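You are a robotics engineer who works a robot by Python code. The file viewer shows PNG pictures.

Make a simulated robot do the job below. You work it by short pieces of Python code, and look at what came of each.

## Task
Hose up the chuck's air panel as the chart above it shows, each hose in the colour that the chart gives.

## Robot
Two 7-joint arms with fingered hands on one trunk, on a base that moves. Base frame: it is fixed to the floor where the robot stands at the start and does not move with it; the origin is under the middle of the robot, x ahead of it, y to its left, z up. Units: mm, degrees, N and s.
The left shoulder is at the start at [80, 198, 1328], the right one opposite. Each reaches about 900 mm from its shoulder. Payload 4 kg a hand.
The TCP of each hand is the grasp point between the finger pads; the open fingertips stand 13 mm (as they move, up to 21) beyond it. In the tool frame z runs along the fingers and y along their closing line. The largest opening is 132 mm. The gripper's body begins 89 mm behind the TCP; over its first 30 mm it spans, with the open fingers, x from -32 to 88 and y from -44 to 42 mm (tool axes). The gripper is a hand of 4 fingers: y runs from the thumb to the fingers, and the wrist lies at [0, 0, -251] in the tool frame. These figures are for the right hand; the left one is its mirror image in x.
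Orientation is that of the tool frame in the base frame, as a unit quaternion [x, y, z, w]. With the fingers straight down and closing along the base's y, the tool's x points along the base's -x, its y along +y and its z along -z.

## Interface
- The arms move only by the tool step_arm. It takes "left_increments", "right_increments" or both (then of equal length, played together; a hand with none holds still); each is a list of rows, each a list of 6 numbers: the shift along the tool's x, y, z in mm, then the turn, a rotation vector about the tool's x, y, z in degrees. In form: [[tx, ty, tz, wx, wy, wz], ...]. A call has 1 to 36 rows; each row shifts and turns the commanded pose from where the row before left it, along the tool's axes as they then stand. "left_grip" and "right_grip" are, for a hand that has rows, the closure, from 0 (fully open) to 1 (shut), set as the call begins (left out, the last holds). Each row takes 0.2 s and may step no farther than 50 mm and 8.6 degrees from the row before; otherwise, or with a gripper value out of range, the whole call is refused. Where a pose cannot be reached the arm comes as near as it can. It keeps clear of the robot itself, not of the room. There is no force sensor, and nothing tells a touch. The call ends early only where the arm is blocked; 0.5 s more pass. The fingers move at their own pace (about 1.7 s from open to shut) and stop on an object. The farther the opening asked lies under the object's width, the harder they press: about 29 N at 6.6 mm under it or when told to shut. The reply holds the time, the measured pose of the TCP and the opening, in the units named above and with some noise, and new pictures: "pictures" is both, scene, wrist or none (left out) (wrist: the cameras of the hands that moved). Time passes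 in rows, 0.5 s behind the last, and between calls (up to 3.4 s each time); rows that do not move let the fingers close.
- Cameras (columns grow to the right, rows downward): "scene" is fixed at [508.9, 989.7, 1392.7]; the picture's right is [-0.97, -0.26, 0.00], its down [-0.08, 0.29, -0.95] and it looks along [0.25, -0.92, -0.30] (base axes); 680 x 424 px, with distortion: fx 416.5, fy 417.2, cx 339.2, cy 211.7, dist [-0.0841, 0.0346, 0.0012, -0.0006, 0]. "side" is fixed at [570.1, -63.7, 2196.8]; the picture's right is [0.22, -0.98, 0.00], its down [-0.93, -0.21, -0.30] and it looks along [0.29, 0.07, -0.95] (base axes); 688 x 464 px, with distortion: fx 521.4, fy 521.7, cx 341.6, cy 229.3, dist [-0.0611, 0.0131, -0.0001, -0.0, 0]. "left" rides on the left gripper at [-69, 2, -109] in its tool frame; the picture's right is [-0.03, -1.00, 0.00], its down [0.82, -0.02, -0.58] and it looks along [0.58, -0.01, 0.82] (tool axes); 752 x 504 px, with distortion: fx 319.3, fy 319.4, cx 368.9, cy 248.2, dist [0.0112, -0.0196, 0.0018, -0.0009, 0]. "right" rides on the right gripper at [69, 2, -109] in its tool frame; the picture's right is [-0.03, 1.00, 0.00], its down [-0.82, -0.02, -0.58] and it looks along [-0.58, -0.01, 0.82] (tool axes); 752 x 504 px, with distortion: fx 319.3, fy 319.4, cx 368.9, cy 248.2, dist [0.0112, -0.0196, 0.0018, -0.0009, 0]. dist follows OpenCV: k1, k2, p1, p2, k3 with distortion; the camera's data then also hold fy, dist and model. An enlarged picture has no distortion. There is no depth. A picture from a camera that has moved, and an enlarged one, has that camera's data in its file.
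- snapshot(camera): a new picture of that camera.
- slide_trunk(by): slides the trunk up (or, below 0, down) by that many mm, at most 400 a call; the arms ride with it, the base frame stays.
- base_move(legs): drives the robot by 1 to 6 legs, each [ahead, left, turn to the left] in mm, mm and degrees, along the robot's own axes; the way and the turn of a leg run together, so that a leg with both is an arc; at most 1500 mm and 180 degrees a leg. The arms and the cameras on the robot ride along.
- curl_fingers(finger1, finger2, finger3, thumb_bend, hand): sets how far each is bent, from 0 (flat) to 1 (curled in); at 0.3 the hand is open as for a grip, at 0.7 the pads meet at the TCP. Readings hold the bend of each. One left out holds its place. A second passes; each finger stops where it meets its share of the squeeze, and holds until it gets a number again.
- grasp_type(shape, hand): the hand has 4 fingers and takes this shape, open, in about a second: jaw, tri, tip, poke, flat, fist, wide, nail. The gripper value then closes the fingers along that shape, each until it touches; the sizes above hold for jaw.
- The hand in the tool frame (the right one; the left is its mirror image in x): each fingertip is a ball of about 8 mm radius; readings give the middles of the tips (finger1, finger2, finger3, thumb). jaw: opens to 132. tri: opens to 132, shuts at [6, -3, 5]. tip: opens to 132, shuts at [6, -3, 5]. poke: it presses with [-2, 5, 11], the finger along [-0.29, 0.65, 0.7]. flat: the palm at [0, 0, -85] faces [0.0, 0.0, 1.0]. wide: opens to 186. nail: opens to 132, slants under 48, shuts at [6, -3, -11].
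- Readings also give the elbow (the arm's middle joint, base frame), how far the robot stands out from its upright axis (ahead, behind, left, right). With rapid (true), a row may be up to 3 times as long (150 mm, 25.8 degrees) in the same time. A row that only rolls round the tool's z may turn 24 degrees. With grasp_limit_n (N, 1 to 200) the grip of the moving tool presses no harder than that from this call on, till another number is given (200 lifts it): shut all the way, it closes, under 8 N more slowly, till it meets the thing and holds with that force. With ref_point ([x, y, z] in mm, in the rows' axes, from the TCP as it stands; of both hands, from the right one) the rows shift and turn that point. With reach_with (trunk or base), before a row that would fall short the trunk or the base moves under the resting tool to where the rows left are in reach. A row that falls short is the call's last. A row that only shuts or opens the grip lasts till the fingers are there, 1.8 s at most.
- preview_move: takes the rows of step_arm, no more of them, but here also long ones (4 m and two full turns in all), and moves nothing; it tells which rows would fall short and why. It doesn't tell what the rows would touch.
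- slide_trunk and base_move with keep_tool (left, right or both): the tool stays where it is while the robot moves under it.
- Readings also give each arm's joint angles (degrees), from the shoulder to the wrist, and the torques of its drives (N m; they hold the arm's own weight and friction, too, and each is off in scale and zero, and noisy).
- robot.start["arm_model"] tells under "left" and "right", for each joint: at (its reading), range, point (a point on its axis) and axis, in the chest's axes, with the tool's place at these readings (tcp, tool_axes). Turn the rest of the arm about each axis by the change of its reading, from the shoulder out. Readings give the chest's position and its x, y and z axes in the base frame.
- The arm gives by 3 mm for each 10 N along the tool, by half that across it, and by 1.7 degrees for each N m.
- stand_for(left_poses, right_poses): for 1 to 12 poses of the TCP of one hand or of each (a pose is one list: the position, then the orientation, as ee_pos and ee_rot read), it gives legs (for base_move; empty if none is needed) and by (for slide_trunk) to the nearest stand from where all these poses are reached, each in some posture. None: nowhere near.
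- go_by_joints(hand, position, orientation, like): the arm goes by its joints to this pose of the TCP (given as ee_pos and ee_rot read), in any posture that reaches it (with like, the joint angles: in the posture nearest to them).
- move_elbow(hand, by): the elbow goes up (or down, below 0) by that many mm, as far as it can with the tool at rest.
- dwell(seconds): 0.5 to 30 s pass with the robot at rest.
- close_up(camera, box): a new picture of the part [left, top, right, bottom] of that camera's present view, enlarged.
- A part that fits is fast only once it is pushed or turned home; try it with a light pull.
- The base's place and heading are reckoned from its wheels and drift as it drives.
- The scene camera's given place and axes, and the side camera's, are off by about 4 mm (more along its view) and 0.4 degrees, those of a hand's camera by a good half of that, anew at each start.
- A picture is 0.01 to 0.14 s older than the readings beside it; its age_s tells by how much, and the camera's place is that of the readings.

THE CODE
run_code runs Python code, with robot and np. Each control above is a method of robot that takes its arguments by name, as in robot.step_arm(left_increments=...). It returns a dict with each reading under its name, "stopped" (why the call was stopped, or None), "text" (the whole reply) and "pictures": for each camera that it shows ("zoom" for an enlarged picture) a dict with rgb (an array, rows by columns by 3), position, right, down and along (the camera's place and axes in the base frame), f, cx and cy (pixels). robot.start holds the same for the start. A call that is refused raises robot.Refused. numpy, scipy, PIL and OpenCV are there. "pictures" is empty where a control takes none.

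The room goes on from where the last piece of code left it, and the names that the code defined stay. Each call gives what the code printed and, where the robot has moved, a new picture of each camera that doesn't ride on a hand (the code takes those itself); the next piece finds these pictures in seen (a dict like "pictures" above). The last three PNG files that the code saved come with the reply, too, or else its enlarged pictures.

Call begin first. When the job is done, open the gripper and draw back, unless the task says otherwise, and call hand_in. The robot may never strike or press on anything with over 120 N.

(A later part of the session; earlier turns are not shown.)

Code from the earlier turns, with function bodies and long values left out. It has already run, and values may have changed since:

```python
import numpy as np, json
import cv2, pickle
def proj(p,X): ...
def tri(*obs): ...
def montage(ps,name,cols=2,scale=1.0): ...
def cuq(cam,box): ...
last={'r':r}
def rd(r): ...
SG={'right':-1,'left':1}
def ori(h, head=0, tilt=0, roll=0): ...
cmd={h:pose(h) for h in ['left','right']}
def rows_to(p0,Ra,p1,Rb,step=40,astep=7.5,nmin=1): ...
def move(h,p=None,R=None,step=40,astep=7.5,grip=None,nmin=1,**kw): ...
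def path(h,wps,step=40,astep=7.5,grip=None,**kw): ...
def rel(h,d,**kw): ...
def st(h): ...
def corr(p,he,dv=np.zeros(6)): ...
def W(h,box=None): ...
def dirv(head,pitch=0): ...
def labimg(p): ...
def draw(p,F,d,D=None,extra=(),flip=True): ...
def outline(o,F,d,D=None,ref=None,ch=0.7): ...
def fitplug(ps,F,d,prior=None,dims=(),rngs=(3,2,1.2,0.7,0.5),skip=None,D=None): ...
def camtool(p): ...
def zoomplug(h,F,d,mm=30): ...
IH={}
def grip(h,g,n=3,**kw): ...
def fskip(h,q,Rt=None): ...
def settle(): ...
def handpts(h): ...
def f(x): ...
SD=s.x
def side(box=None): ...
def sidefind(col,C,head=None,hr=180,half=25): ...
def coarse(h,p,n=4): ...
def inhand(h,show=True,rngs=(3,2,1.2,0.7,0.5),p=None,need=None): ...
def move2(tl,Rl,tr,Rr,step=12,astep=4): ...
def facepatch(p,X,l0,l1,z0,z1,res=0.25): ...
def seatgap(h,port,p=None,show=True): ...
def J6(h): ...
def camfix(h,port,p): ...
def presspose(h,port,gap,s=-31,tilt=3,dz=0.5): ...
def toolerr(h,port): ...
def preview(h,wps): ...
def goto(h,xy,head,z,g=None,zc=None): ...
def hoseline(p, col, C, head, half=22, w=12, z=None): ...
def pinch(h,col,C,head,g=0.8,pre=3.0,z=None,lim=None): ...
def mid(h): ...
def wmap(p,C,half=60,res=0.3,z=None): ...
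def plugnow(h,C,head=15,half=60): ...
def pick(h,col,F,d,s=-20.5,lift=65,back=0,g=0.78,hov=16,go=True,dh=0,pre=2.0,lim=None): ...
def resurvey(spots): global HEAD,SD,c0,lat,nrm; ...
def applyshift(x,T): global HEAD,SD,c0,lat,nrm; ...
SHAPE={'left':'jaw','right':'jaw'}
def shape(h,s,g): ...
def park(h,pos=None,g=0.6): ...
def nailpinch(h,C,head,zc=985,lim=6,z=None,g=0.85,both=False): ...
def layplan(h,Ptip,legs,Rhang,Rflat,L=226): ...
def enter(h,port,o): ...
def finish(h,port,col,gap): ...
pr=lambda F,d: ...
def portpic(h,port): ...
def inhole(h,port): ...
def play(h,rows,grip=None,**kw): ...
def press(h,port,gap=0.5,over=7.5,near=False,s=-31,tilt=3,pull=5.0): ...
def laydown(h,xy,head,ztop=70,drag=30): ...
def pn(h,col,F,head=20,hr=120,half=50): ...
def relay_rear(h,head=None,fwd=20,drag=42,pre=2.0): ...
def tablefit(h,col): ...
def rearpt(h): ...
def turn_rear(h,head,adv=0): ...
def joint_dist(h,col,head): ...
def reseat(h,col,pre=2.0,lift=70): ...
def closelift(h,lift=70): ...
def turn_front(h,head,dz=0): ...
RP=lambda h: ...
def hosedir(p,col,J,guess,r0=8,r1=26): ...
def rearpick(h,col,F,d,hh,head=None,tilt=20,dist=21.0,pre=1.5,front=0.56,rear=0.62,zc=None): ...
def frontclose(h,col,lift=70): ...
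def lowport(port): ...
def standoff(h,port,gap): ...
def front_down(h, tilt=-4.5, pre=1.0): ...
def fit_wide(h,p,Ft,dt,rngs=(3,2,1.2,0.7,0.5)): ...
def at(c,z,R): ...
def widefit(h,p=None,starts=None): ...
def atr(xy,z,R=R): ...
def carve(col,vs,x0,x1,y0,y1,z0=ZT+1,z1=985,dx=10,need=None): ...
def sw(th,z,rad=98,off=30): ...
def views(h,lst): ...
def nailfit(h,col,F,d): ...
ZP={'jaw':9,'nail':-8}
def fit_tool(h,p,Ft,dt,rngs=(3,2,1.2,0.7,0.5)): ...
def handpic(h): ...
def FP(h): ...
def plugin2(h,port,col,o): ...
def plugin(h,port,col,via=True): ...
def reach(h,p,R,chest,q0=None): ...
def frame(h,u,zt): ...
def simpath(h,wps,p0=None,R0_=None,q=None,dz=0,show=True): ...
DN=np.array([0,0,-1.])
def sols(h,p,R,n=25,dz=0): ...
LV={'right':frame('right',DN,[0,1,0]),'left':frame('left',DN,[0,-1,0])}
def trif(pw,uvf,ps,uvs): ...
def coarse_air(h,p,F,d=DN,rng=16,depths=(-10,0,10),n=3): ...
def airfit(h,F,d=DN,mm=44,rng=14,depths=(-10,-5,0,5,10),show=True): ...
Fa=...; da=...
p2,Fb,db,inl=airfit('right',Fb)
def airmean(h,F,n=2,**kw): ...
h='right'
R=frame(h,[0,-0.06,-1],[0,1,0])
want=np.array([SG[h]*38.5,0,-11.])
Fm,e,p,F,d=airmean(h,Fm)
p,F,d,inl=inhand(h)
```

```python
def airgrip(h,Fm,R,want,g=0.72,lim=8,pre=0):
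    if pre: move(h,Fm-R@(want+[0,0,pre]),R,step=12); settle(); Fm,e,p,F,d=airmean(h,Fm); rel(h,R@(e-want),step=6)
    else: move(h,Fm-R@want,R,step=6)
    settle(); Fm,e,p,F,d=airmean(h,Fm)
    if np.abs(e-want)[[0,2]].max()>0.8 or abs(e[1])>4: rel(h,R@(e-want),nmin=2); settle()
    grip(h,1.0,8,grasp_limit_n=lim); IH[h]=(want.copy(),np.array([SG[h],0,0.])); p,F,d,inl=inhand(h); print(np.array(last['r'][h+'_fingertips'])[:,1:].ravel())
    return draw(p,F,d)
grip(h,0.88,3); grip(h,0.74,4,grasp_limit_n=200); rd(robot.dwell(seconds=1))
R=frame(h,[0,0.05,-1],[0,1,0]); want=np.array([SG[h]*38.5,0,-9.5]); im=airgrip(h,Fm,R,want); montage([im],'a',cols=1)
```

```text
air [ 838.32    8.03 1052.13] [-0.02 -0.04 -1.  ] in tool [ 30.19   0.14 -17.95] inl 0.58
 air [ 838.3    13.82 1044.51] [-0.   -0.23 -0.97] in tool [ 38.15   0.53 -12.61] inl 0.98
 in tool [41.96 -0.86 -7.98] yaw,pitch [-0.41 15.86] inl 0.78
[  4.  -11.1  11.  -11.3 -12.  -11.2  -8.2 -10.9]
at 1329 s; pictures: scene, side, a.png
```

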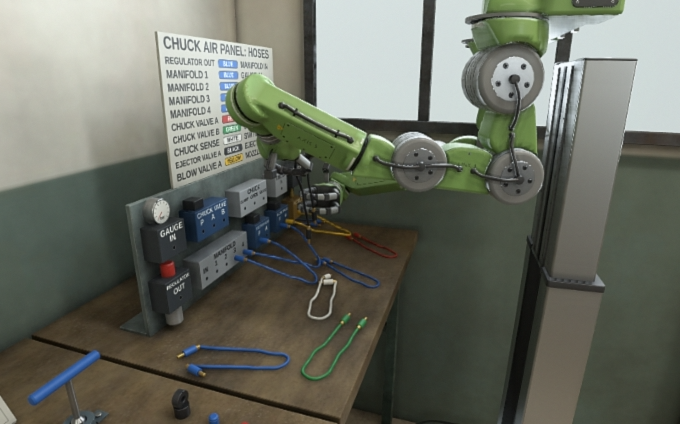

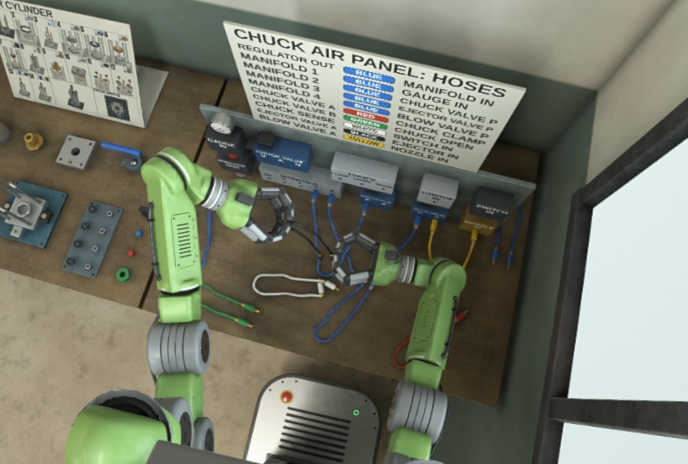

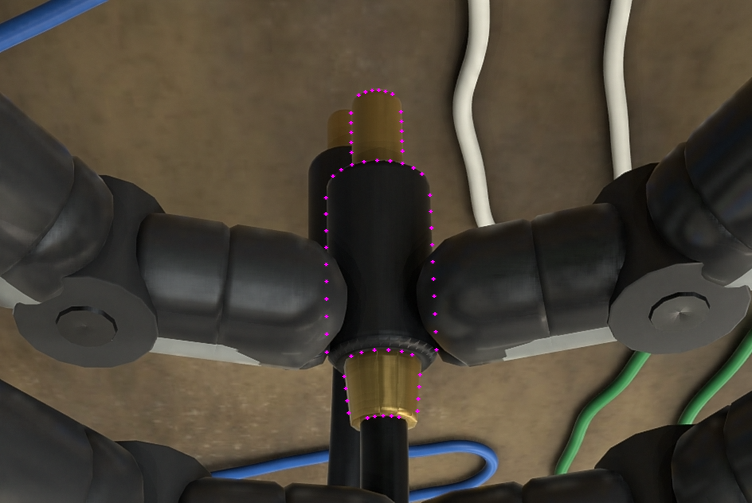

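```python
grip(h,0.88,3); grip(h,0.74,4,grasp_limit_n=200); move(h,np.array([839,17.5,1046.])-R@want,R,step=4); rd(robot.dwell(seconds=25))
Fm,e,p,F,d=airmean(h,np.array([839,17.5,1046.]),n=3); print(Fm,e)
```

```text
air [ 838.11   15.72 1048.26] [-0.01 -0.   -1.  ] in tool [ 36.12   0.15 -10.84] inl 0.58
 air [ 838.08   13.37 1045.13] [-0.   -0.23 -0.97] in tool [ 39.13   0.14 -13.34] inl 1.0
 air [ 838.08   16.3  1047.89] [-0.01 -0.   -1.  ] in tool [ 36.52   0.13 -10.29] inl 0.53
[ 838.1    14.55 1046.7 ] [-37.63   0.15 -12.09]
at 1359 s; pictures: scene, side, 1698_zoom.png, 1701_zoom.png, 1704_zoom.png
```

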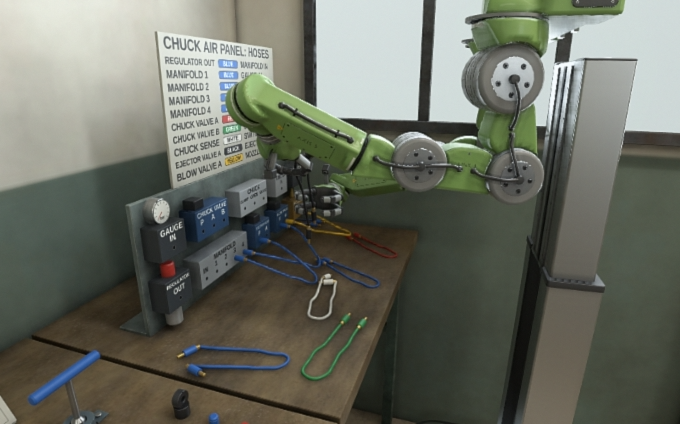

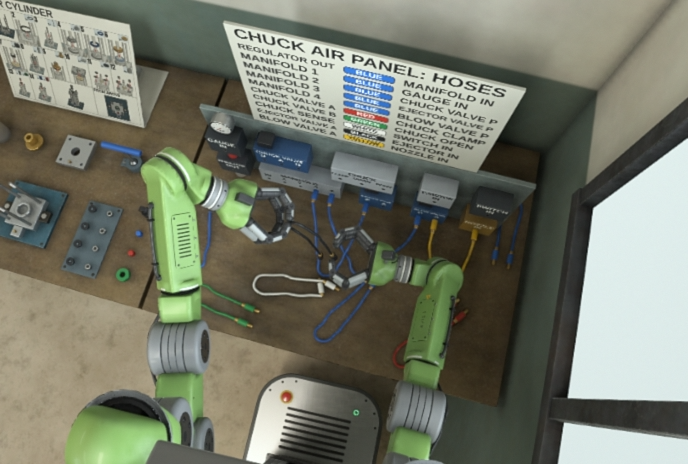

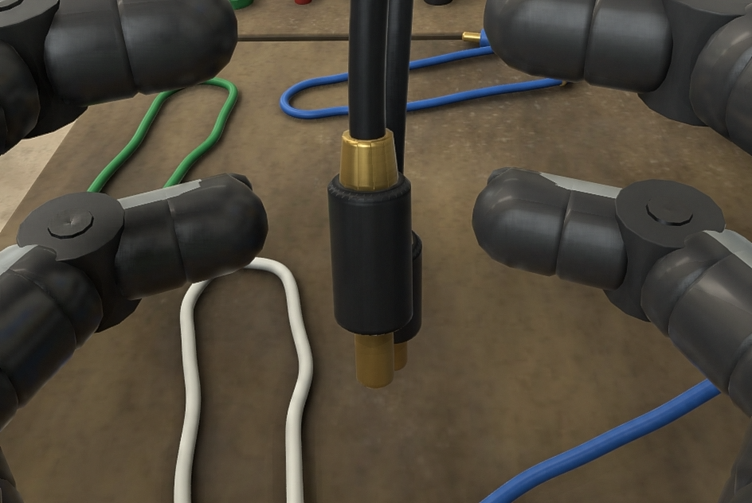

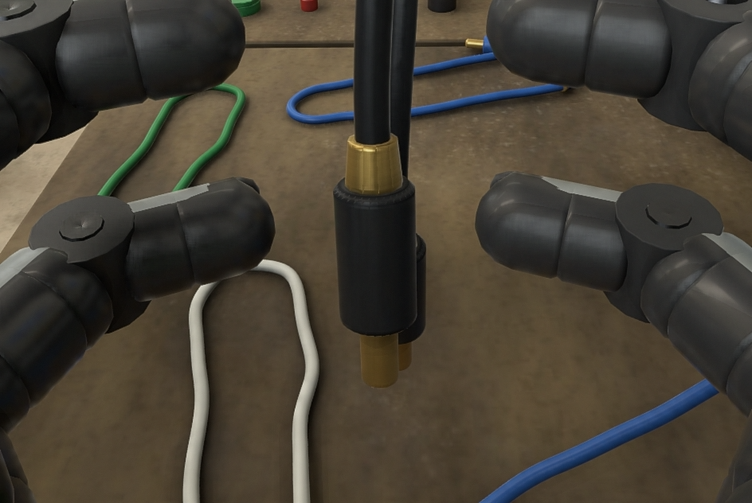

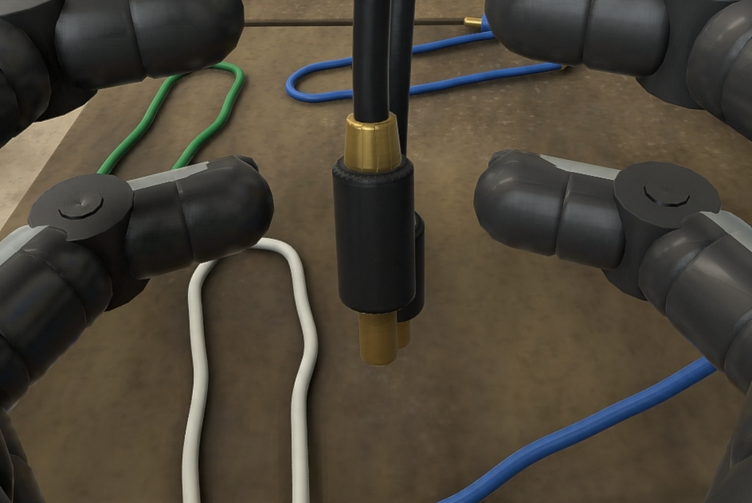

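```python
def airfit(h,F,d=DN,mm=44,rng=14,depths=(-10,-5,0,5,10),show=True,good=0.85):
    p=zoomplug(h,F,d,mm=mm); best=None; pr=lambda F_,d_:np.r_[d_[:2]/0.25]
    v=F-p['position']; e1=np.cross(v,d); e1/=np.linalg.norm(e1); e2=np.cross(e1,d)
    for dd in (d,d+0.2*e2,d-0.2*e2,d+0.2*e1,d-0.2*e1):
        dd=dd/np.linalg.norm(dd)
        for sc,F0 in coarse_air(h,p,F,dd,rng,depths,n=2):
            F1,d1,info=fitplug([p],F0,dd,pr,skip=fskip(h,None),rngs=(2,1.2,.7,.5))
            if best is None or info['inl']>best[2]: best=(F1,d1,info['inl'])
            if best[2]>good: break
        if best[2]>good: break
    F,d,inl=best; tt,Rt=camtool(p)
    if show: print(' air',F,d,'in tool',Rt.T@(F-tt)*[SG[h],1,1],'inl',inl)
    return p,F,d,inl
def airmean(h,F,d=DN,n=2,**kw):
    Fs=[]; es=[]; ds=[]
    for k in range(n):
        p,F1,d1,inl=airfit(h,F,d,**kw); tt,Rt=camtool(p)
        if inl>0.7: F,d=F1,d1; Fs.append(F); es.append(Rt.T@(F-tt)); ds.append(d)
        if k<n-1: settle()
    if not Fs: montage([draw(p,F1,d1,flip=False)],'a',cols=1); raise RuntimeError('no fit in the air')
    d=np.mean(ds,0); return np.mean(Fs,0),d/np.linalg.norm(d),np.mean(es,0),p
def airframe(h,d,zt,pitch):
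    R=frame(h,d,zt); a=np.radians(pitch); return frame(h,np.cos(a)*d+np.sin(a)*R[:,2],zt)
def airgrip(h,Fm,d,zt,pitch=-3,zp=None,lim=8,pre=25,s=-20.5):
    zp=({'nail':-11.0,'jaw':4.5}[SHAPE[h]]) if zp is None else zp
    a=np.radians(pitch); dt=np.array([SG[h]*np.cos(a),0,-np.sin(a)]); want=np.array([SG[h]*18,0,zp])-s*dt
    R=airframe(h,d,zt,pitch); move(h,Fm-R@(want+[0,0,pre]),R,step=12,astep=4); settle(); Fm,d,e,p=airmean(h,Fm,d)
    tt=camtool(p)[0]; R=airframe(h,d,zt,pitch)
    if pre: move(h,cmd[h][0]+Fm-R@want-tt,R,step=5,astep=3); settle(); Fm,d,e,p=airmean(h,Fm,d)
    if np.abs(e-want)[[0,2]].max()>0.7 or abs(e[1])>3: rel(h,cmd[h][1]@(e-want),nmin=2); settle()
    grip(h,1.0,8,grasp_limit_n=lim); IH[h]=(want,dt); p,F,d,inl=inhand(h); print(' tips',np.array(last['r'][h+'_fingertips'])[:,1:].ravel())
    return draw(p,F,d)
im=airgrip(h,np.array([838.1,13.4,1045.1]),np.array([0,-0.23,-0.973]),[0,1,0],pre=0); montage([im,cuq('scene',[270,150,360,240])['rgb']],'a',cols=2)
```

```text
air [ 836.96   14.09 1044.35] [-0.01 -0.23 -0.97] in tool [ 37.67   0.69 -10.22] inl 0.91
 air [ 836.7    14.18 1044.21] [-0.01 -0.24 -0.97] in tool [ 37.8    0.44 -10.12] inl 0.94
 in tool [ 39.92   1.26 -10.96] yaw,pitch [2.83 0.98] inl 0.72
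 tips [  6.7 -10.4  12.4 -10.2 -12.2 -10.4 -10.5 -11.1]
at 1365 s; pictures: scene, side, a.png
```

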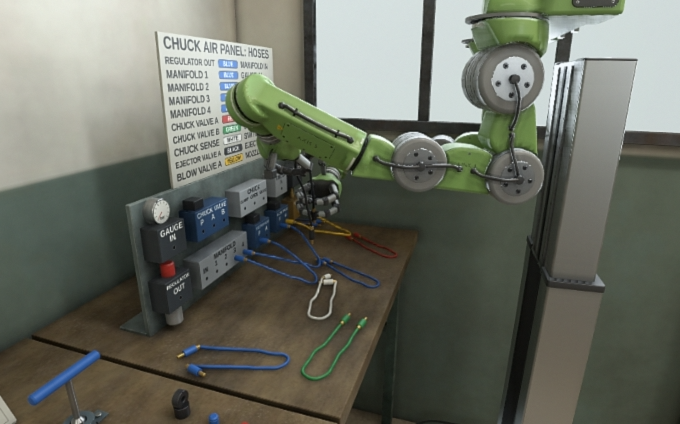

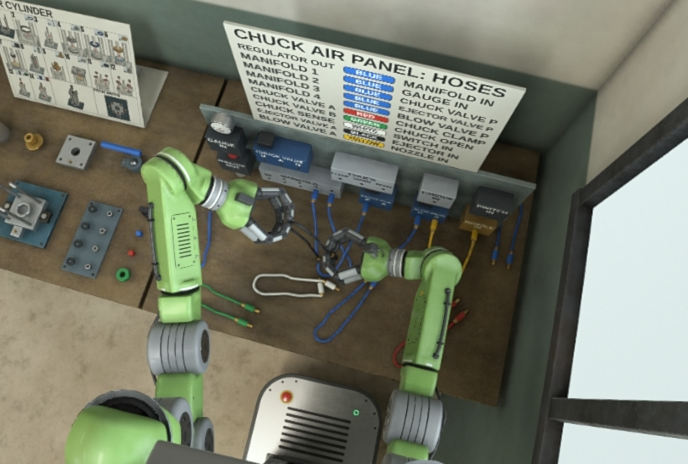

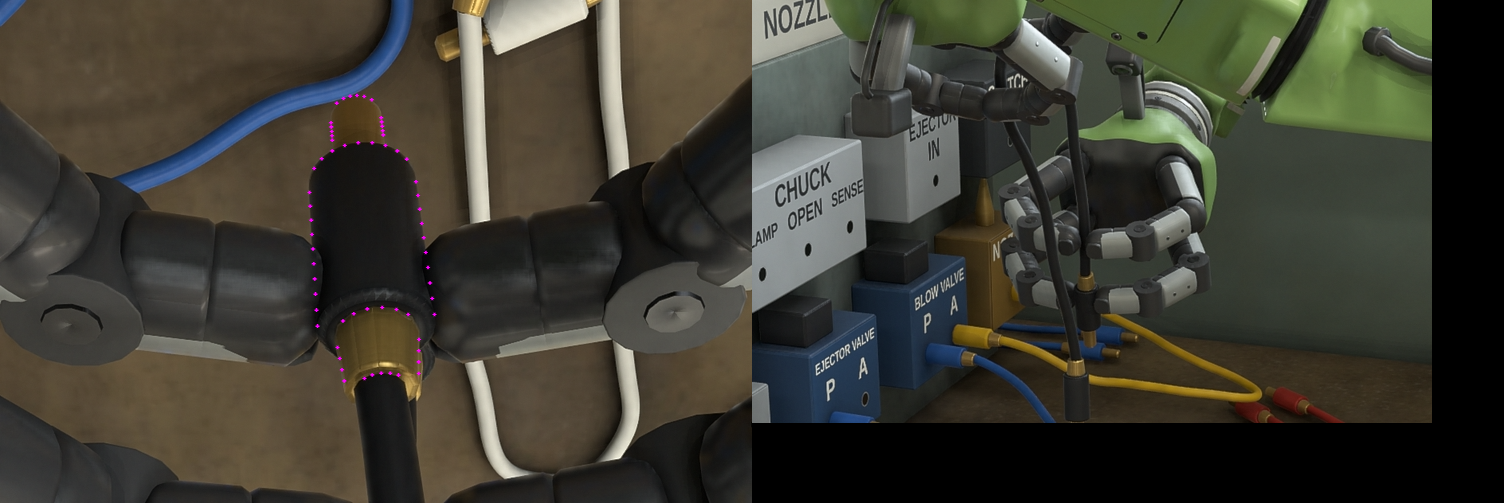

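```python
h='right'; move(h,[838,62,1052],LV[h],step=6,astep=3); inhand(h)
grip('left',0.9,3); grip('left',0.72,4,grasp_limit_n=200); ims=[cuq('scene',[230,130,350,260])['rgb']]
rel('left',[0,70,45],step=10); rd(robot.dwell(seconds=6)); p,F,d,inl=inhand(h); print(last['r'][h+'_fingertips'])
montage(ims+[cuq('scene',[230,130,350,260])['rgb'],W(h)['rgb'],cuq('side',[200,170,400,300])['rgb']],'a',cols=2)
```

```text
in tool [ 39.38   1.26 -10.98] yaw,pitch [ 2.56 -0.81] inl 0.84
NOTE ['left hand out of reach, approached as far as the arm can: row 2 (row 2: joint 3, 6 at its end (1 is at the shoulder); short by 4.0 mm and 0.0 degrees)']
Traceback (most recent call last):
  File "code164", line 3, in <module>
    rel('left',[0,70,45],step=10); rd(robot.dwell(seconds=6)); p,F,d,inl=inhand(h); print(last['r'][h+'_fingertips'])
    ~~~^^^^^^^^^^^^^^^^^^^^^^^^^^
  File "code6", line 52, in rel
    def rel(h,d,**kw): return move(h,cmd[h][0]+np.array(d,float),**kw)
                              ~~~~^^^^^^^^^^^^^^^^^^^^^^^^^^^^^^^^^^^^
  File "code6", line 45, in move
    return play(h,rows_to(p0,Ra,p1,Rb,step,astep,nmin),grip,**kw)
  File "code82", line 22, in play
    sync(h); raise RuntimeError('move ended early: %s'%r['stopped'])
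             ^^^^^^^^^^^^^^^^^^^^^^^^^^^^^^^^^^^^^^^^^^^^^^^^^^^^^^^
RuntimeError: move ended early: None
at 1371 s; pictures: scene, side, 1720_zoom.png, 1723_zoom.png
```

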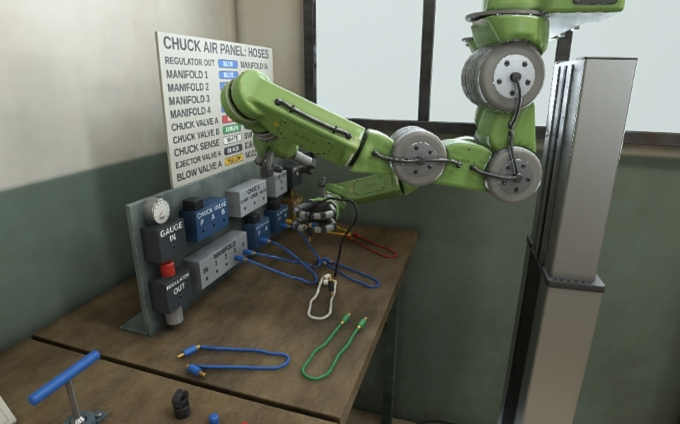

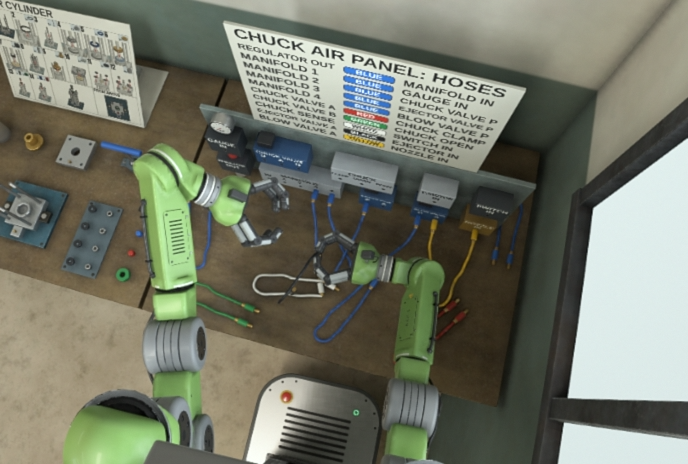

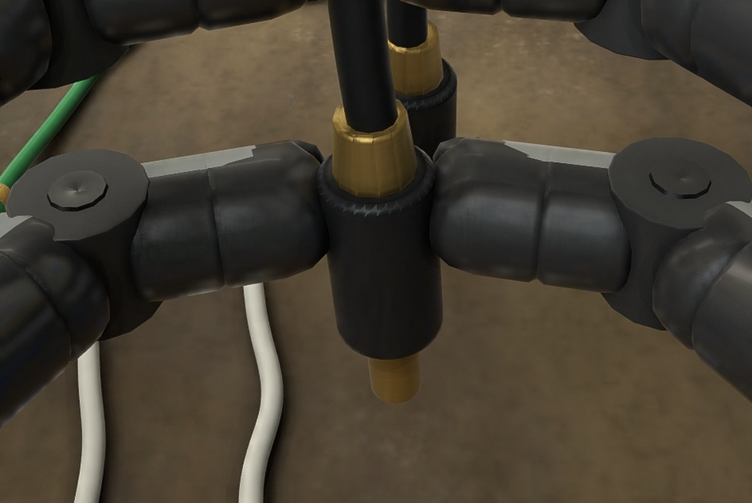

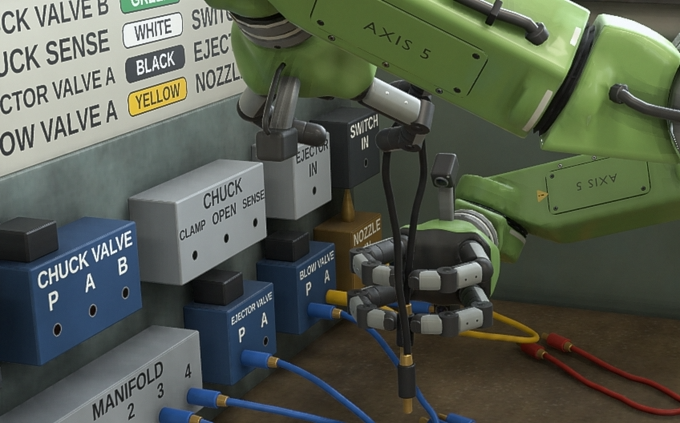

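```python
path('left',[([850,220,1170],frame('left',[0,-0.6,-0.8],[0,-1,0]),12),([830,260,1080],LV['left'],15)],astep=6); st('left')
h='right'; p,F,d,inl=inhand(h); print(last['r'][h+'_fingertips']); pl=W('left')
montage([draw(p,F,d),cuq('scene',[270,170,400,310])['rgb'],pl['rgb'],cuq('side',[230,210,400,320])['rgb']],'a',cols=2)
```

```text
NOTE ['left hand out of reach, approached as far as the arm can: row 13 (row 13: joint 7 at its end (1 is at the shoulder); short by 3.0 mm and 6.0 degrees)']
Traceback (most recent call last):
  File "code165", line 1, in <module>
    path('left',[([850,220,1170],frame('left',[0,-0.6,-0.8],[0,-1,0]),12),([830,260,1080],LV['left'],15)],astep=6); st('left')
    ~~~~^^^^^^^^^^^^^^^^^^^^^^^^^^^^^^^^^^^^^^^^^^^^^^^^^^^^^^^^^^^^^^^^^^^^^^^^^^^^^^^^^^^^^^^^^^^^^^^^^^^^^^^^^^
  File "code6", line 51, in path
    cmd[h]=(p0,Ra); return play(h,rows,grip,**kw)
                           ~~~~^^^^^^^^^^^^^^^^^^
  File "code82", line 22, in play
    sync(h); raise RuntimeError('move ended early: %s'%r['stopped'])
             ^^^^^^^^^^^^^^^^^^^^^^^^^^^^^^^^^^^^^^^^^^^^^^^^^^^^^^^
RuntimeError: move ended early: None
at 1377 s; pictures: scene, side
```

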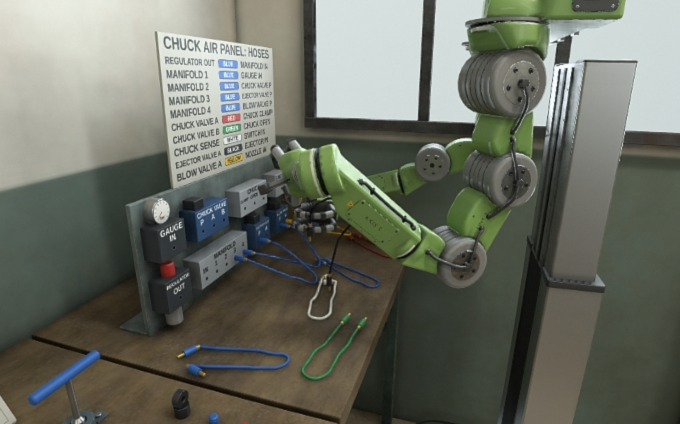

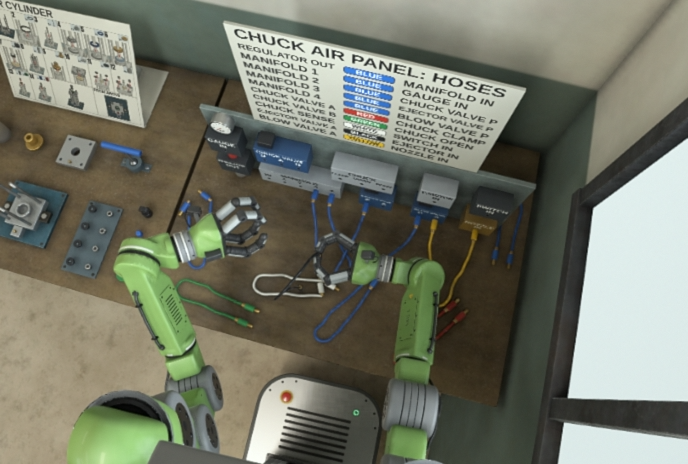

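```python
h='left'; st(h); print(cmd[h][1])
wps=[([850,200,1170],ori(h,-85,55)),([840,280,1070],ori(h,-50,15)),([830,300,1040],ori(h,0,0)),([820,270,1060],LV[h])]
simpath(h,wps); preview(h,wps)
```

```text
left pos [ 847.9  160.6 1197.4] err [0. 0. 0.] rot err [0. 0. 0.] w 35.0 q [30.4, -5.8, 22.4, 115.2, 115.9, -116.0, -173.6] elbow [483.9, 230.6, 1078.4]
[[-0.74 -0.35  0.57]
 [-0.61  0.01 -0.79]
 [ 0.27 -0.94 -0.22]]
[ 850.  200. 1170.] [  27.   -6.   94.   20.  133. -164. -103.] err 0.0 maxstep 27.0 J2min -10.0
[ 840.  280. 1070.] [  20.  -19.   81.   58.   79. -152.  -89.] err 0.0 maxstep 7.0 J2min -19.0
[ 830.  300. 1040.] [  14.  -18.   87.   44.   60. -148.  -44.] err 0.0 maxstep 6.0 J2min -20.0
[ 820.  270. 1060.] [  40.   10.   59.    2.  149. -164.   50.] err 52.6 maxstep 19.0 J2min -7.0
left hand would fall short: row 8, 9, 10 (row 8: joint 4, 6 at its end (1 is at the shoulder); short by 9.0 mm and 26.0 degrees; the last pose is in reach with the trunk moved by -300.0 mm; with reach_with the robot looks for a place from which the rows are in reach)
left fingertips at the last pose, as now bent (base frame): [[848.0, 280.0, 1078.0], [847.0, 280.0, 1042.0], [795.0, 280.0, 1042.0], [795.0, 280.0, 1078.0]]
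at 1380 s; pictures: scene, side
```

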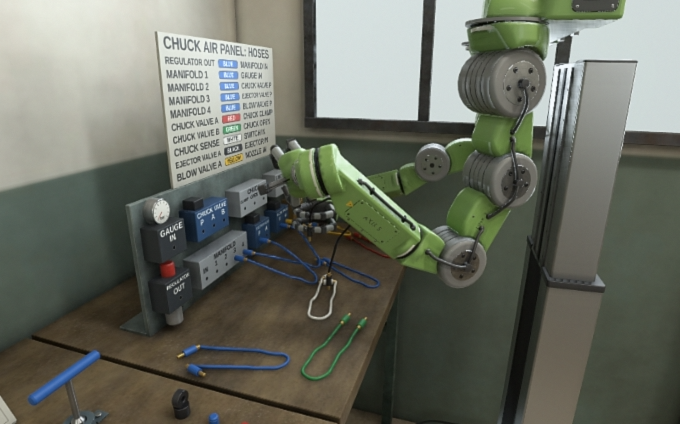

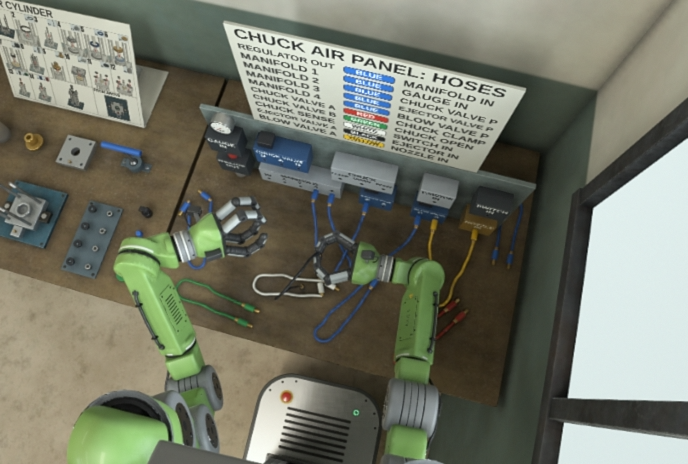

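```python
path(h,wps[:3],step=15,astep=6); shape(h,'jaw',0.7); st(h)
h='right'; wps=[([860,40,1210],LV[h])]; preview(h,wps); path(h,wps,step=8); rd(robot.dwell(seconds=8)); p,F,d,inl=inhand(h); print(last['r'][h+'_fingertips']); st(h)
ps=cuq('scene',[260,110,420,270]); pt=cuq('side',[230,190,400,310])
montage([draw(p,F,d),ps['rgb'],pt['rgb']],'a',cols=2)
```

```text
left pos [ 832.   299.9 1039. ] err [ 2.  -0.1 -1. ] rot err [-0.   -0.11 -0.23] w 40.3 q [14.0, -17.6, 79.9, 49.9, 58.8, -146.4, -45.4] elbow [540.9, 228.8, 1207.7]
every row is in reach
right fingertips at the last pose, as now bent (base frame): [[867.0, 30.0, 1228.0], [873.0, 30.0, 1192.0], [848.0, 30.0, 1192.0], [849.0, 30.0, 1228.0]]
 in tool [ 39.48   1.   -11.02] yaw,pitch [ 1.56 -0.42] inl 0.81
[[17.9, 6.7, -10.4], [-17.8, 12.4, -10.2], [-17.3, -12.2, -10.4], [18.3, -10.5, -11.1]]
right pos [ 857.6   42.9 1208.7] err [-2.4  2.9 -1.3] rot err [-0.23  0.    0.  ] w 6.3 q [1.7, -17.3, 83.1, 29.4, 126.3, -111.7, 41.5] elbow [550.4, -202.1, 1215.4]
at 1403 s; pictures: scene, side, a.png
```

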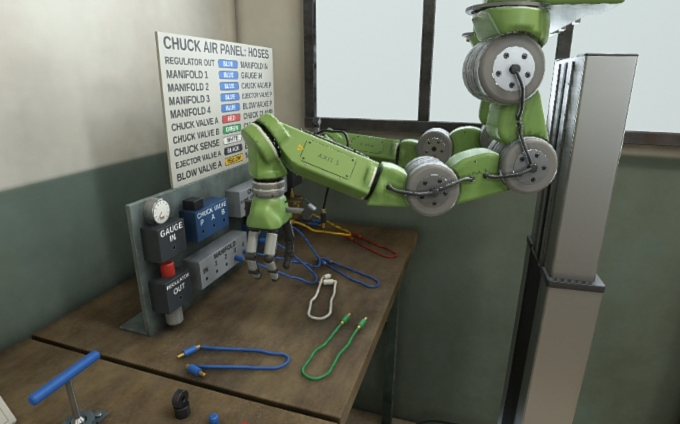

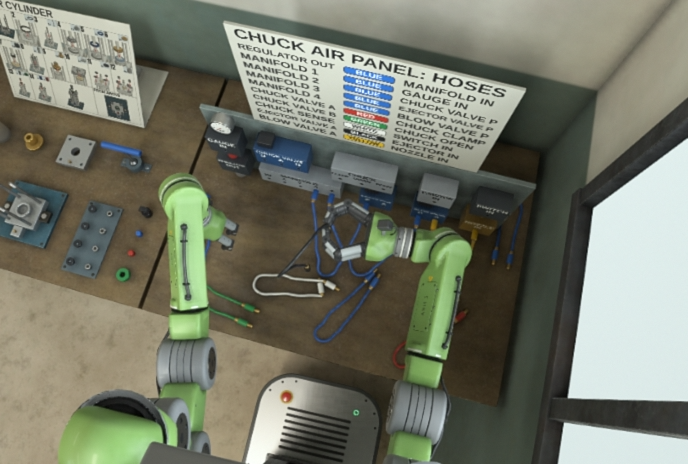

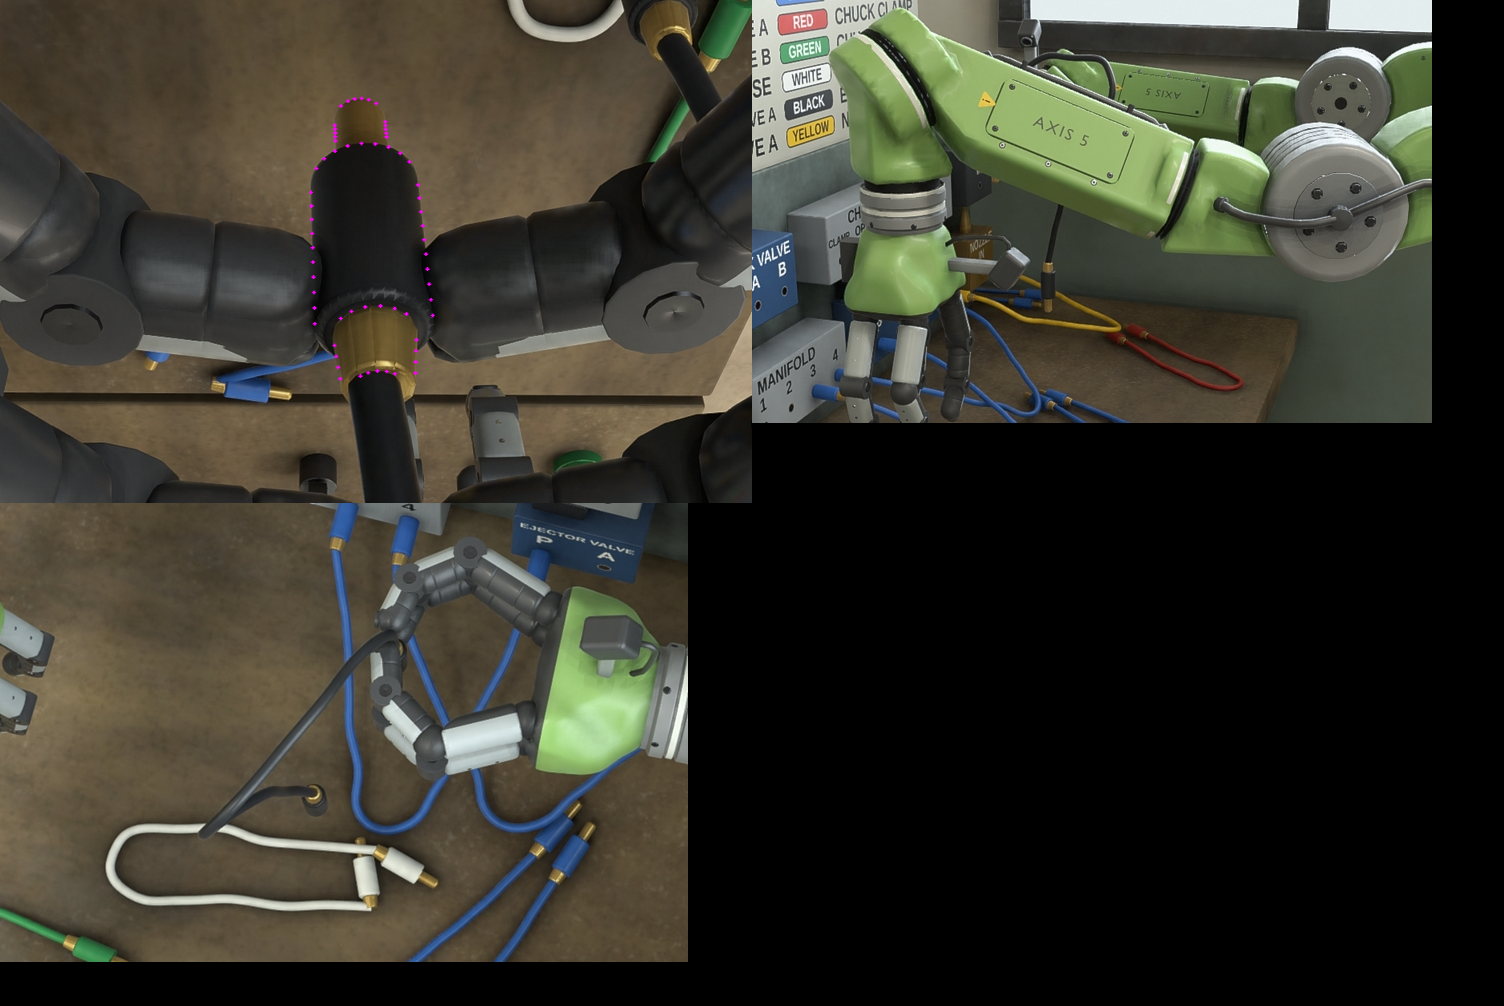

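```python
def tr(*o):
    r=tri(*o); return np.array(r[0] if isinstance(r,tuple) else r)
ptc=corr(pt,np.zeros(6),SD)
J=tr((ps,(297,262)),(ptc,(314,289))); print('joint',J)
for q in [(300,287),(285,287),(270,290),(255,298),(240,308)]:
    X=tr((ps,(308,208)),(ptc,q)); print(q,X,proj(ps,X),proj(ptc,X))
p,F,d,inl=airfit('right',J+34*DN); montage([draw(p,F,d,flip=False)],'a',cols=1)
```

```text
joint [ 797.35   64.32 1098.95]
(300, 287) [ 785.76   65.8  1151.37] [307.44 207.87] [300.01 287.97]
(285, 287) [ 783.55   73.44 1153.38] [307.35 207.85] [285.01 288.11]
(270, 290) [ 780.58   80.9  1155.2 ] [308.14 208.03] [270.   289.75]
(255, 298) [ 776.34   88.05 1156.73] [310.43 208.56] [254.95 293.9 ]
(240, 308) [ 771.61   95.06 1158.15] [313.34 209.21] [239.88 299.04]
 air [ 797.67   66.09 1059.8 ] [-0. -0. -1.] in tool [149.76 -61.46  24.52] inl 0.94
at 1403 s; pictures: a.png
```

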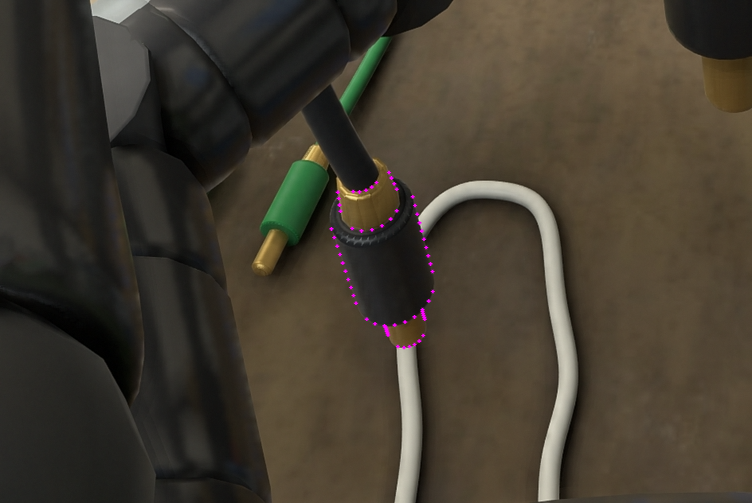

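```python
Fm=F.copy(); h='left'; R=airframe(h,DN,[0,-1,0],-1)
wps=[([830,230,1060],ori(h,0,0)),([815,135,1098],R),([797,72,1098],R)]; simpath(h,wps); preview(h,wps)
```

```text
[ 830.  230. 1060.] [   5.  -22.   88.   47.   61. -149.  -34.] err 0.0 maxstep 1.0 J2min -22.0
[ 815.  135. 1098.] [  26.   -8.   77.    3.  145. -153.   45.] err 17.8 maxstep 19.0 J2min -13.0
[ 797.   72. 1098.] [  19.  -22.   85.   13.  137. -139.   37.] err 0.0 maxstep 2.0 J2min -22.0
left hand would fall short: row 3, 4, 5 (row 3: joint 4, 6 at its end (1 is at the shoulder); short by 31.0 mm and 36.0 degrees; another posture of the arm reaches the last pose; with reach_with the robot looks for a place from which the rows are in reach)
left fingertips at the last pose, as now bent (base frame): [[825.0, 65.0, 1116.0], [825.0, 66.0, 1080.0], [769.0, 66.0, 1080.0], [770.0, 65.0, 1116.0]]
at 1403 s; pictures: scene, side
```

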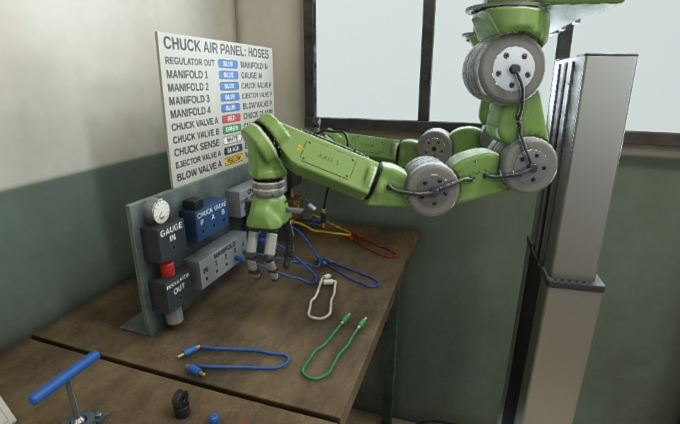

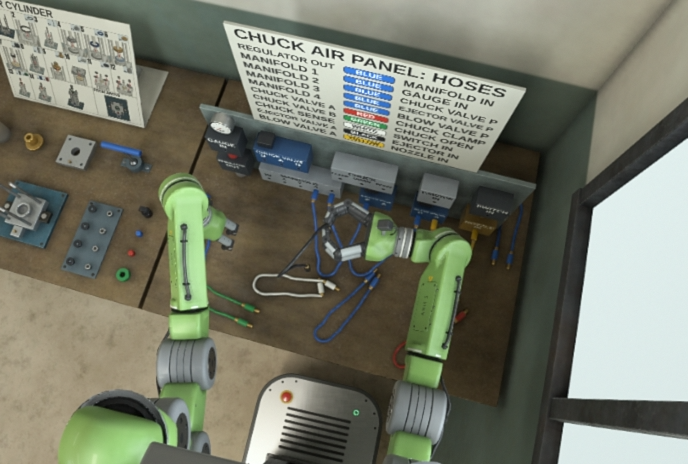

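```python
rel('right',[40,-70,0],step=6); Fm=Fm+[40,-70,0]
zt=dirv(-80); R=airframe(h,DN,zt,-1); t=Fm+[0,0,38.5]
wps=[([835,200,1060],ori(h,0,0)),(t-110*zt,airframe(h,DN,dirv(-60),-1)),(t-50*zt,R),(t,R)]; simpath(h,wps); preview(h,wps)
```

```text
[ 835.  200. 1060.] [   0.  -21.   88.   46.   60. -147.  -31.] err 0.0 maxstep 2.0 J2min -21.0
[ 819.  104. 1098.] [  26.  -53.   95.   33.  122. -103.   17.] err 0.0 maxstep 14.0 J2min -53.0
[ 829.   45. 1098.] [  15.  -29.   85.   21.  127. -117.   25.] err 0.0 maxstep 3.0 J2min -51.0
[ 838.   -4. 1098.] [   7.  -30.   84.   22.  123. -106.   21.] err 0.0 maxstep 1.0 J2min -30.0
left hand would fall short: row 5 (row 5: the arm would meet the robot's body; short by 9.0 mm and 12.0 degrees; another posture of the arm reaches the last pose; with reach_with the robot looks for a place from which the rows are in reach)
left fingertips at the last pose, as now bent (base frame): [[866.0, -6.0, 1116.0], [866.0, -5.0, 1080.0], [811.0, -15.0, 1080.0], [812.0, -15.0, 1116.0]]
at 1406 s; pictures: scene, side
```

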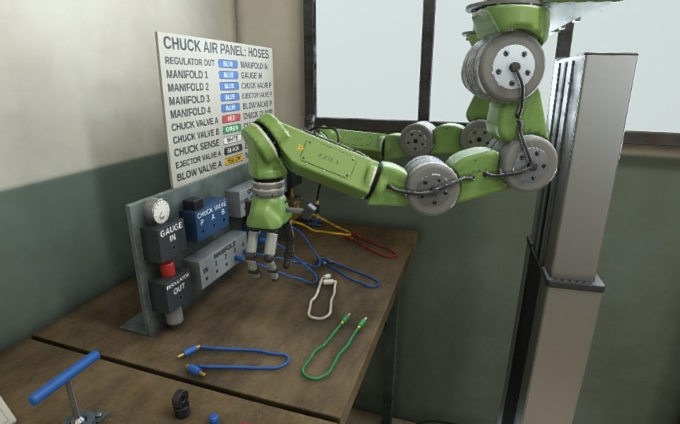

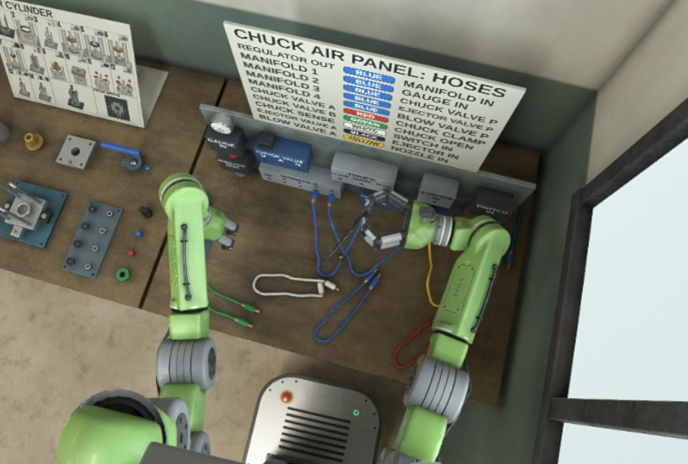

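```python
def pv(h,wps,step=60,astep=15):
    rows=[]; p0,Ra=cmd[h]
    for w in wps:
        p1=np.array(w[0],float); Rb=Ra if w[1] is None else w[1]; rows+=rows_to(p0,Ra,p1,Rb,step,astep); p0,Ra=p1,Rb
    t=robot.preview_move(**{h+'_increments':rows[:36]})['text']; ok=t.startswith('every row')
    if not ok: print(len(rows),t[:330])
    return ok
wps=[([860,190,1050],ori(h,0,0)),([850,90,1090],airframe(h,DN,dirv(-78),-1)),(t-50*zt,R),(t,R)]; simpath(h,wps)
if pv(h,wps):
    path(h,wps[:3],step=15,astep=6); rd(robot.dwell(seconds=10)); Fm,d,e,p=airmean(h,Fm,DN); montage([draw(p,Fm,d,flip=False)],'a',cols=1); st(h)
```

```text
[ 860.  190. 1050.] [  -1.  -14.   81.   43.   57. -144.  -32.] err 0.0 maxstep 2.0 J2min -18.0
[ 850.   90. 1090.] [  21.  -19.   87.    2.  128. -121.   22.] err 0.0 maxstep 14.0 J2min -19.0
[ 829.   45. 1098.] [  15.  -28.   94.    5.  126. -116.   20.] err 0.0 maxstep 1.0 J2min -28.0
[ 838.   -4. 1098.] [   7.  -29.   94.    7.  123. -106.   15.] err 0.0 maxstep 1.0 J2min -29.0
 air [ 837.3    -4.01 1058.03] [-0.  0. -1.] in tool [39.79  2.33 48.5 ] inl 0.97
 air [ 837.3    -4.08 1057.96] [-0.  0. -1.] in tool [39.86  2.32 48.58] inl 0.98
left pos [ 830.3   43.2 1098.3] err [ 1.31 -2.14 -0.  ] rot err [-0.13 -0.04  0.04] w 40.3 q [14.6, -31.6, 89.5, 21.3, 127.0, -116.0, 27.6] elbow [498.2, 214.5, 1195.0]
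at 1426 s; pictures: scene, side, a.png
```

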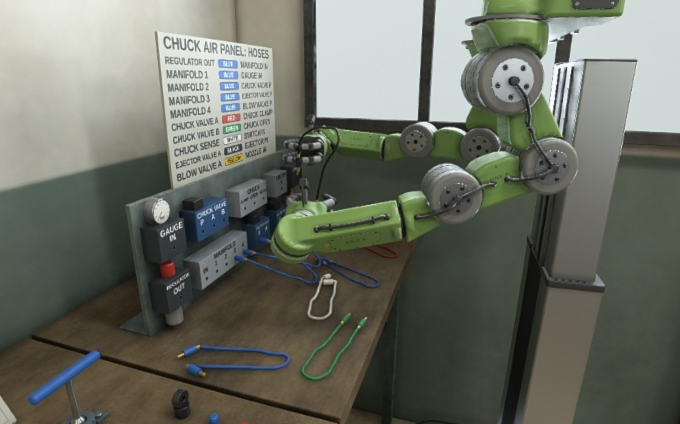

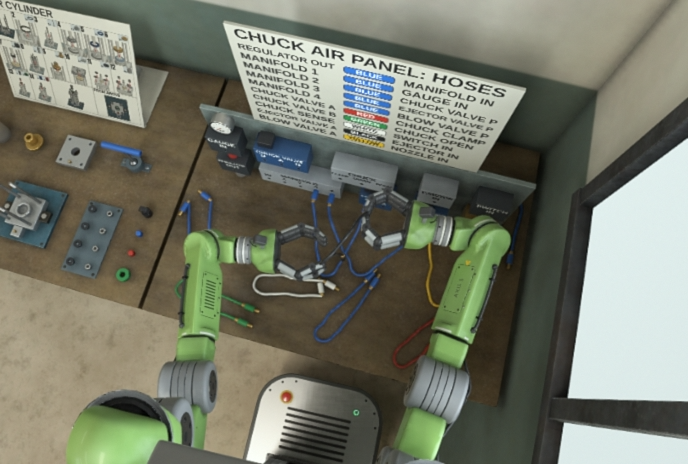

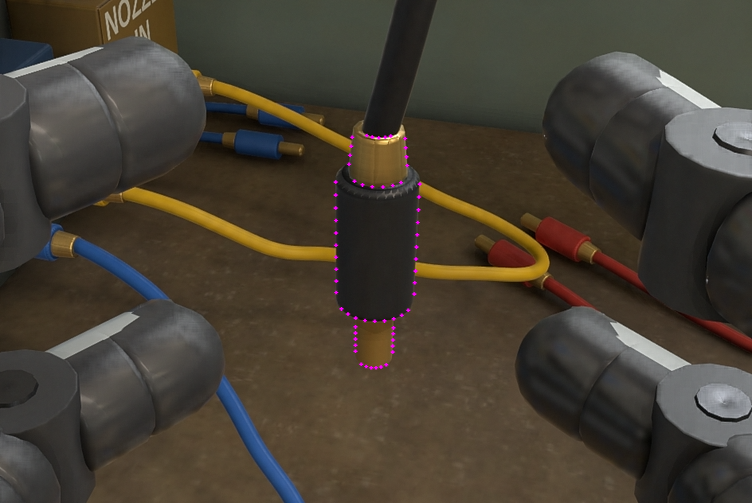

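```python
ZP['jaw']=6.5
im=airgrip(h,Fm,d,zt,pitch=-1,zp=5.5,lim=10,pre=0); rd(robot.dwell(seconds=2)); p,F,d,inl=inhand(h); montage([im,mid(h)],'a',cols=2)
```

```text
air [ 838.     -3.6  1057.89] [-0.  0. -1.] in tool [38.29  1.94  4.92] inl 0.94
 air [ 838.19   -3.86 1057.69] [ 0. -0. -1.] in tool [38.48  2.17  5.23] inl 0.98
 in tool [31.4  -0.57 18.2 ] yaw,pitch [ -8.49 -21.95] inl 0.3
 tips [10.2  6.1  9.2  3.1 -8.3  2.8 -6.1  5.6]
 in tool [34.06  3.2  21.29] yaw,pitch [ -0.97 -22.01] inl 0.44
at 1435 s; pictures: scene, side, a.png
```

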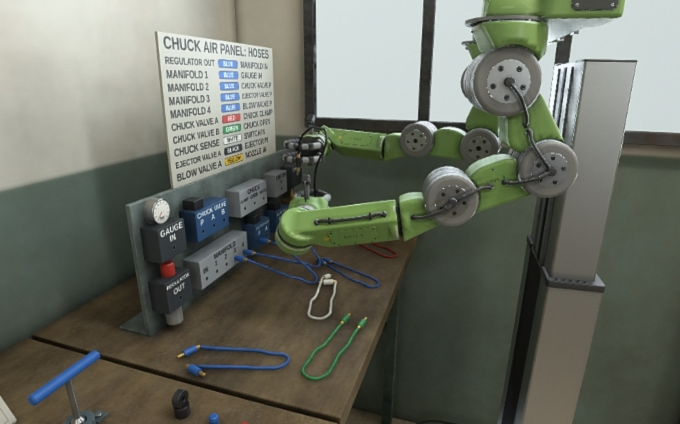

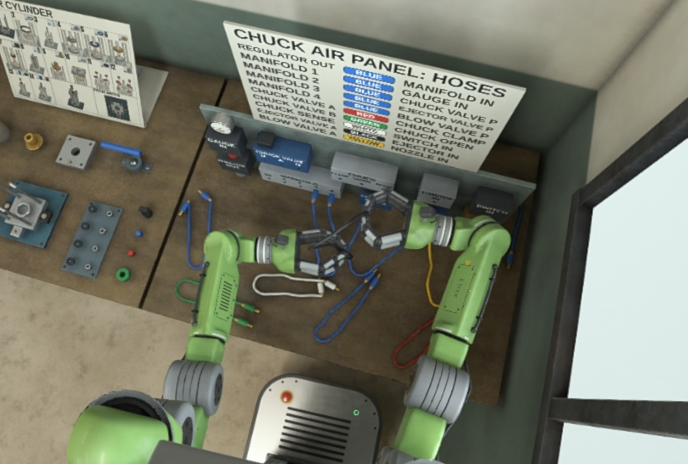

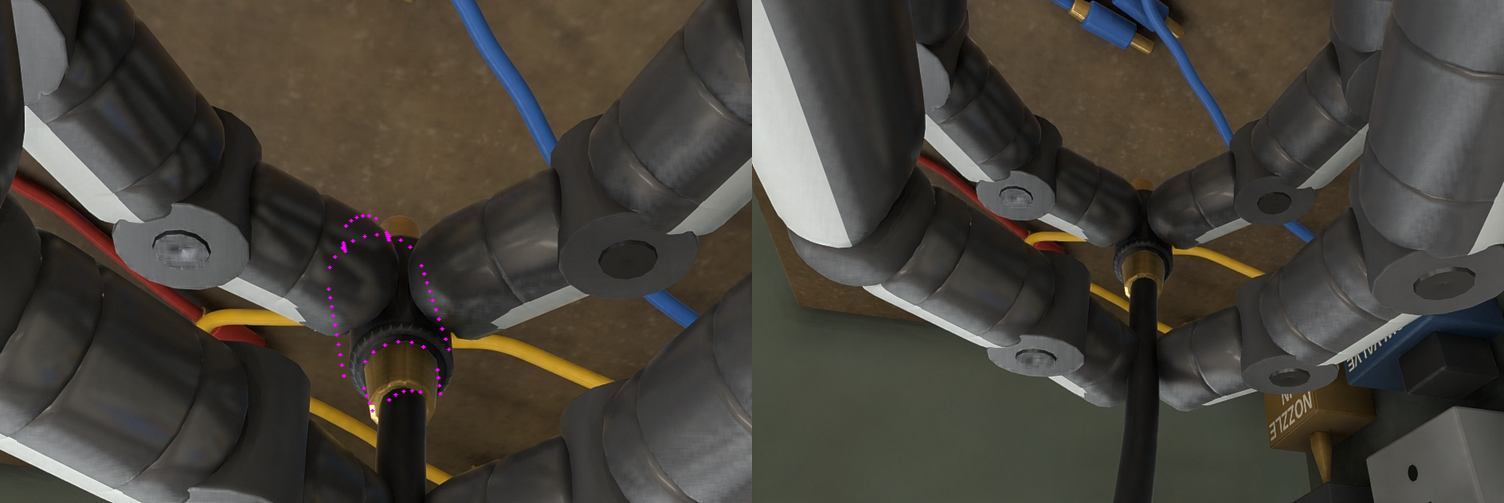

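```python
grip(h,0.92,3); grip(h,0.84,3); grip(h,0.70,4,grasp_limit_n=200); rel(h,-30*zt,step=8); shape(h,'nail',0.72); rd(robot.dwell(seconds=20))
Fm,d,e,p=airmean(h,Fm,DN); montage([draw(p,Fm,d,flip=False)],'a',cols=1); inhand('right');
```

```text
air [ 841.95   -5.39 1057.81] [ 0.2  -0.05 -0.98] in tool [37.28  4.29 37.31] inl 0.92
 air [ 841.91   -5.47 1057.7 ] [ 0.2  -0.05 -0.98] in tool [37.38  4.24 37.39] inl 0.94
 in tool [ 39.     0.96 -11.39] yaw,pitch [ 1.36 -0.76] inl 0.73
at 1465 s; pictures: scene, side, a.png
```

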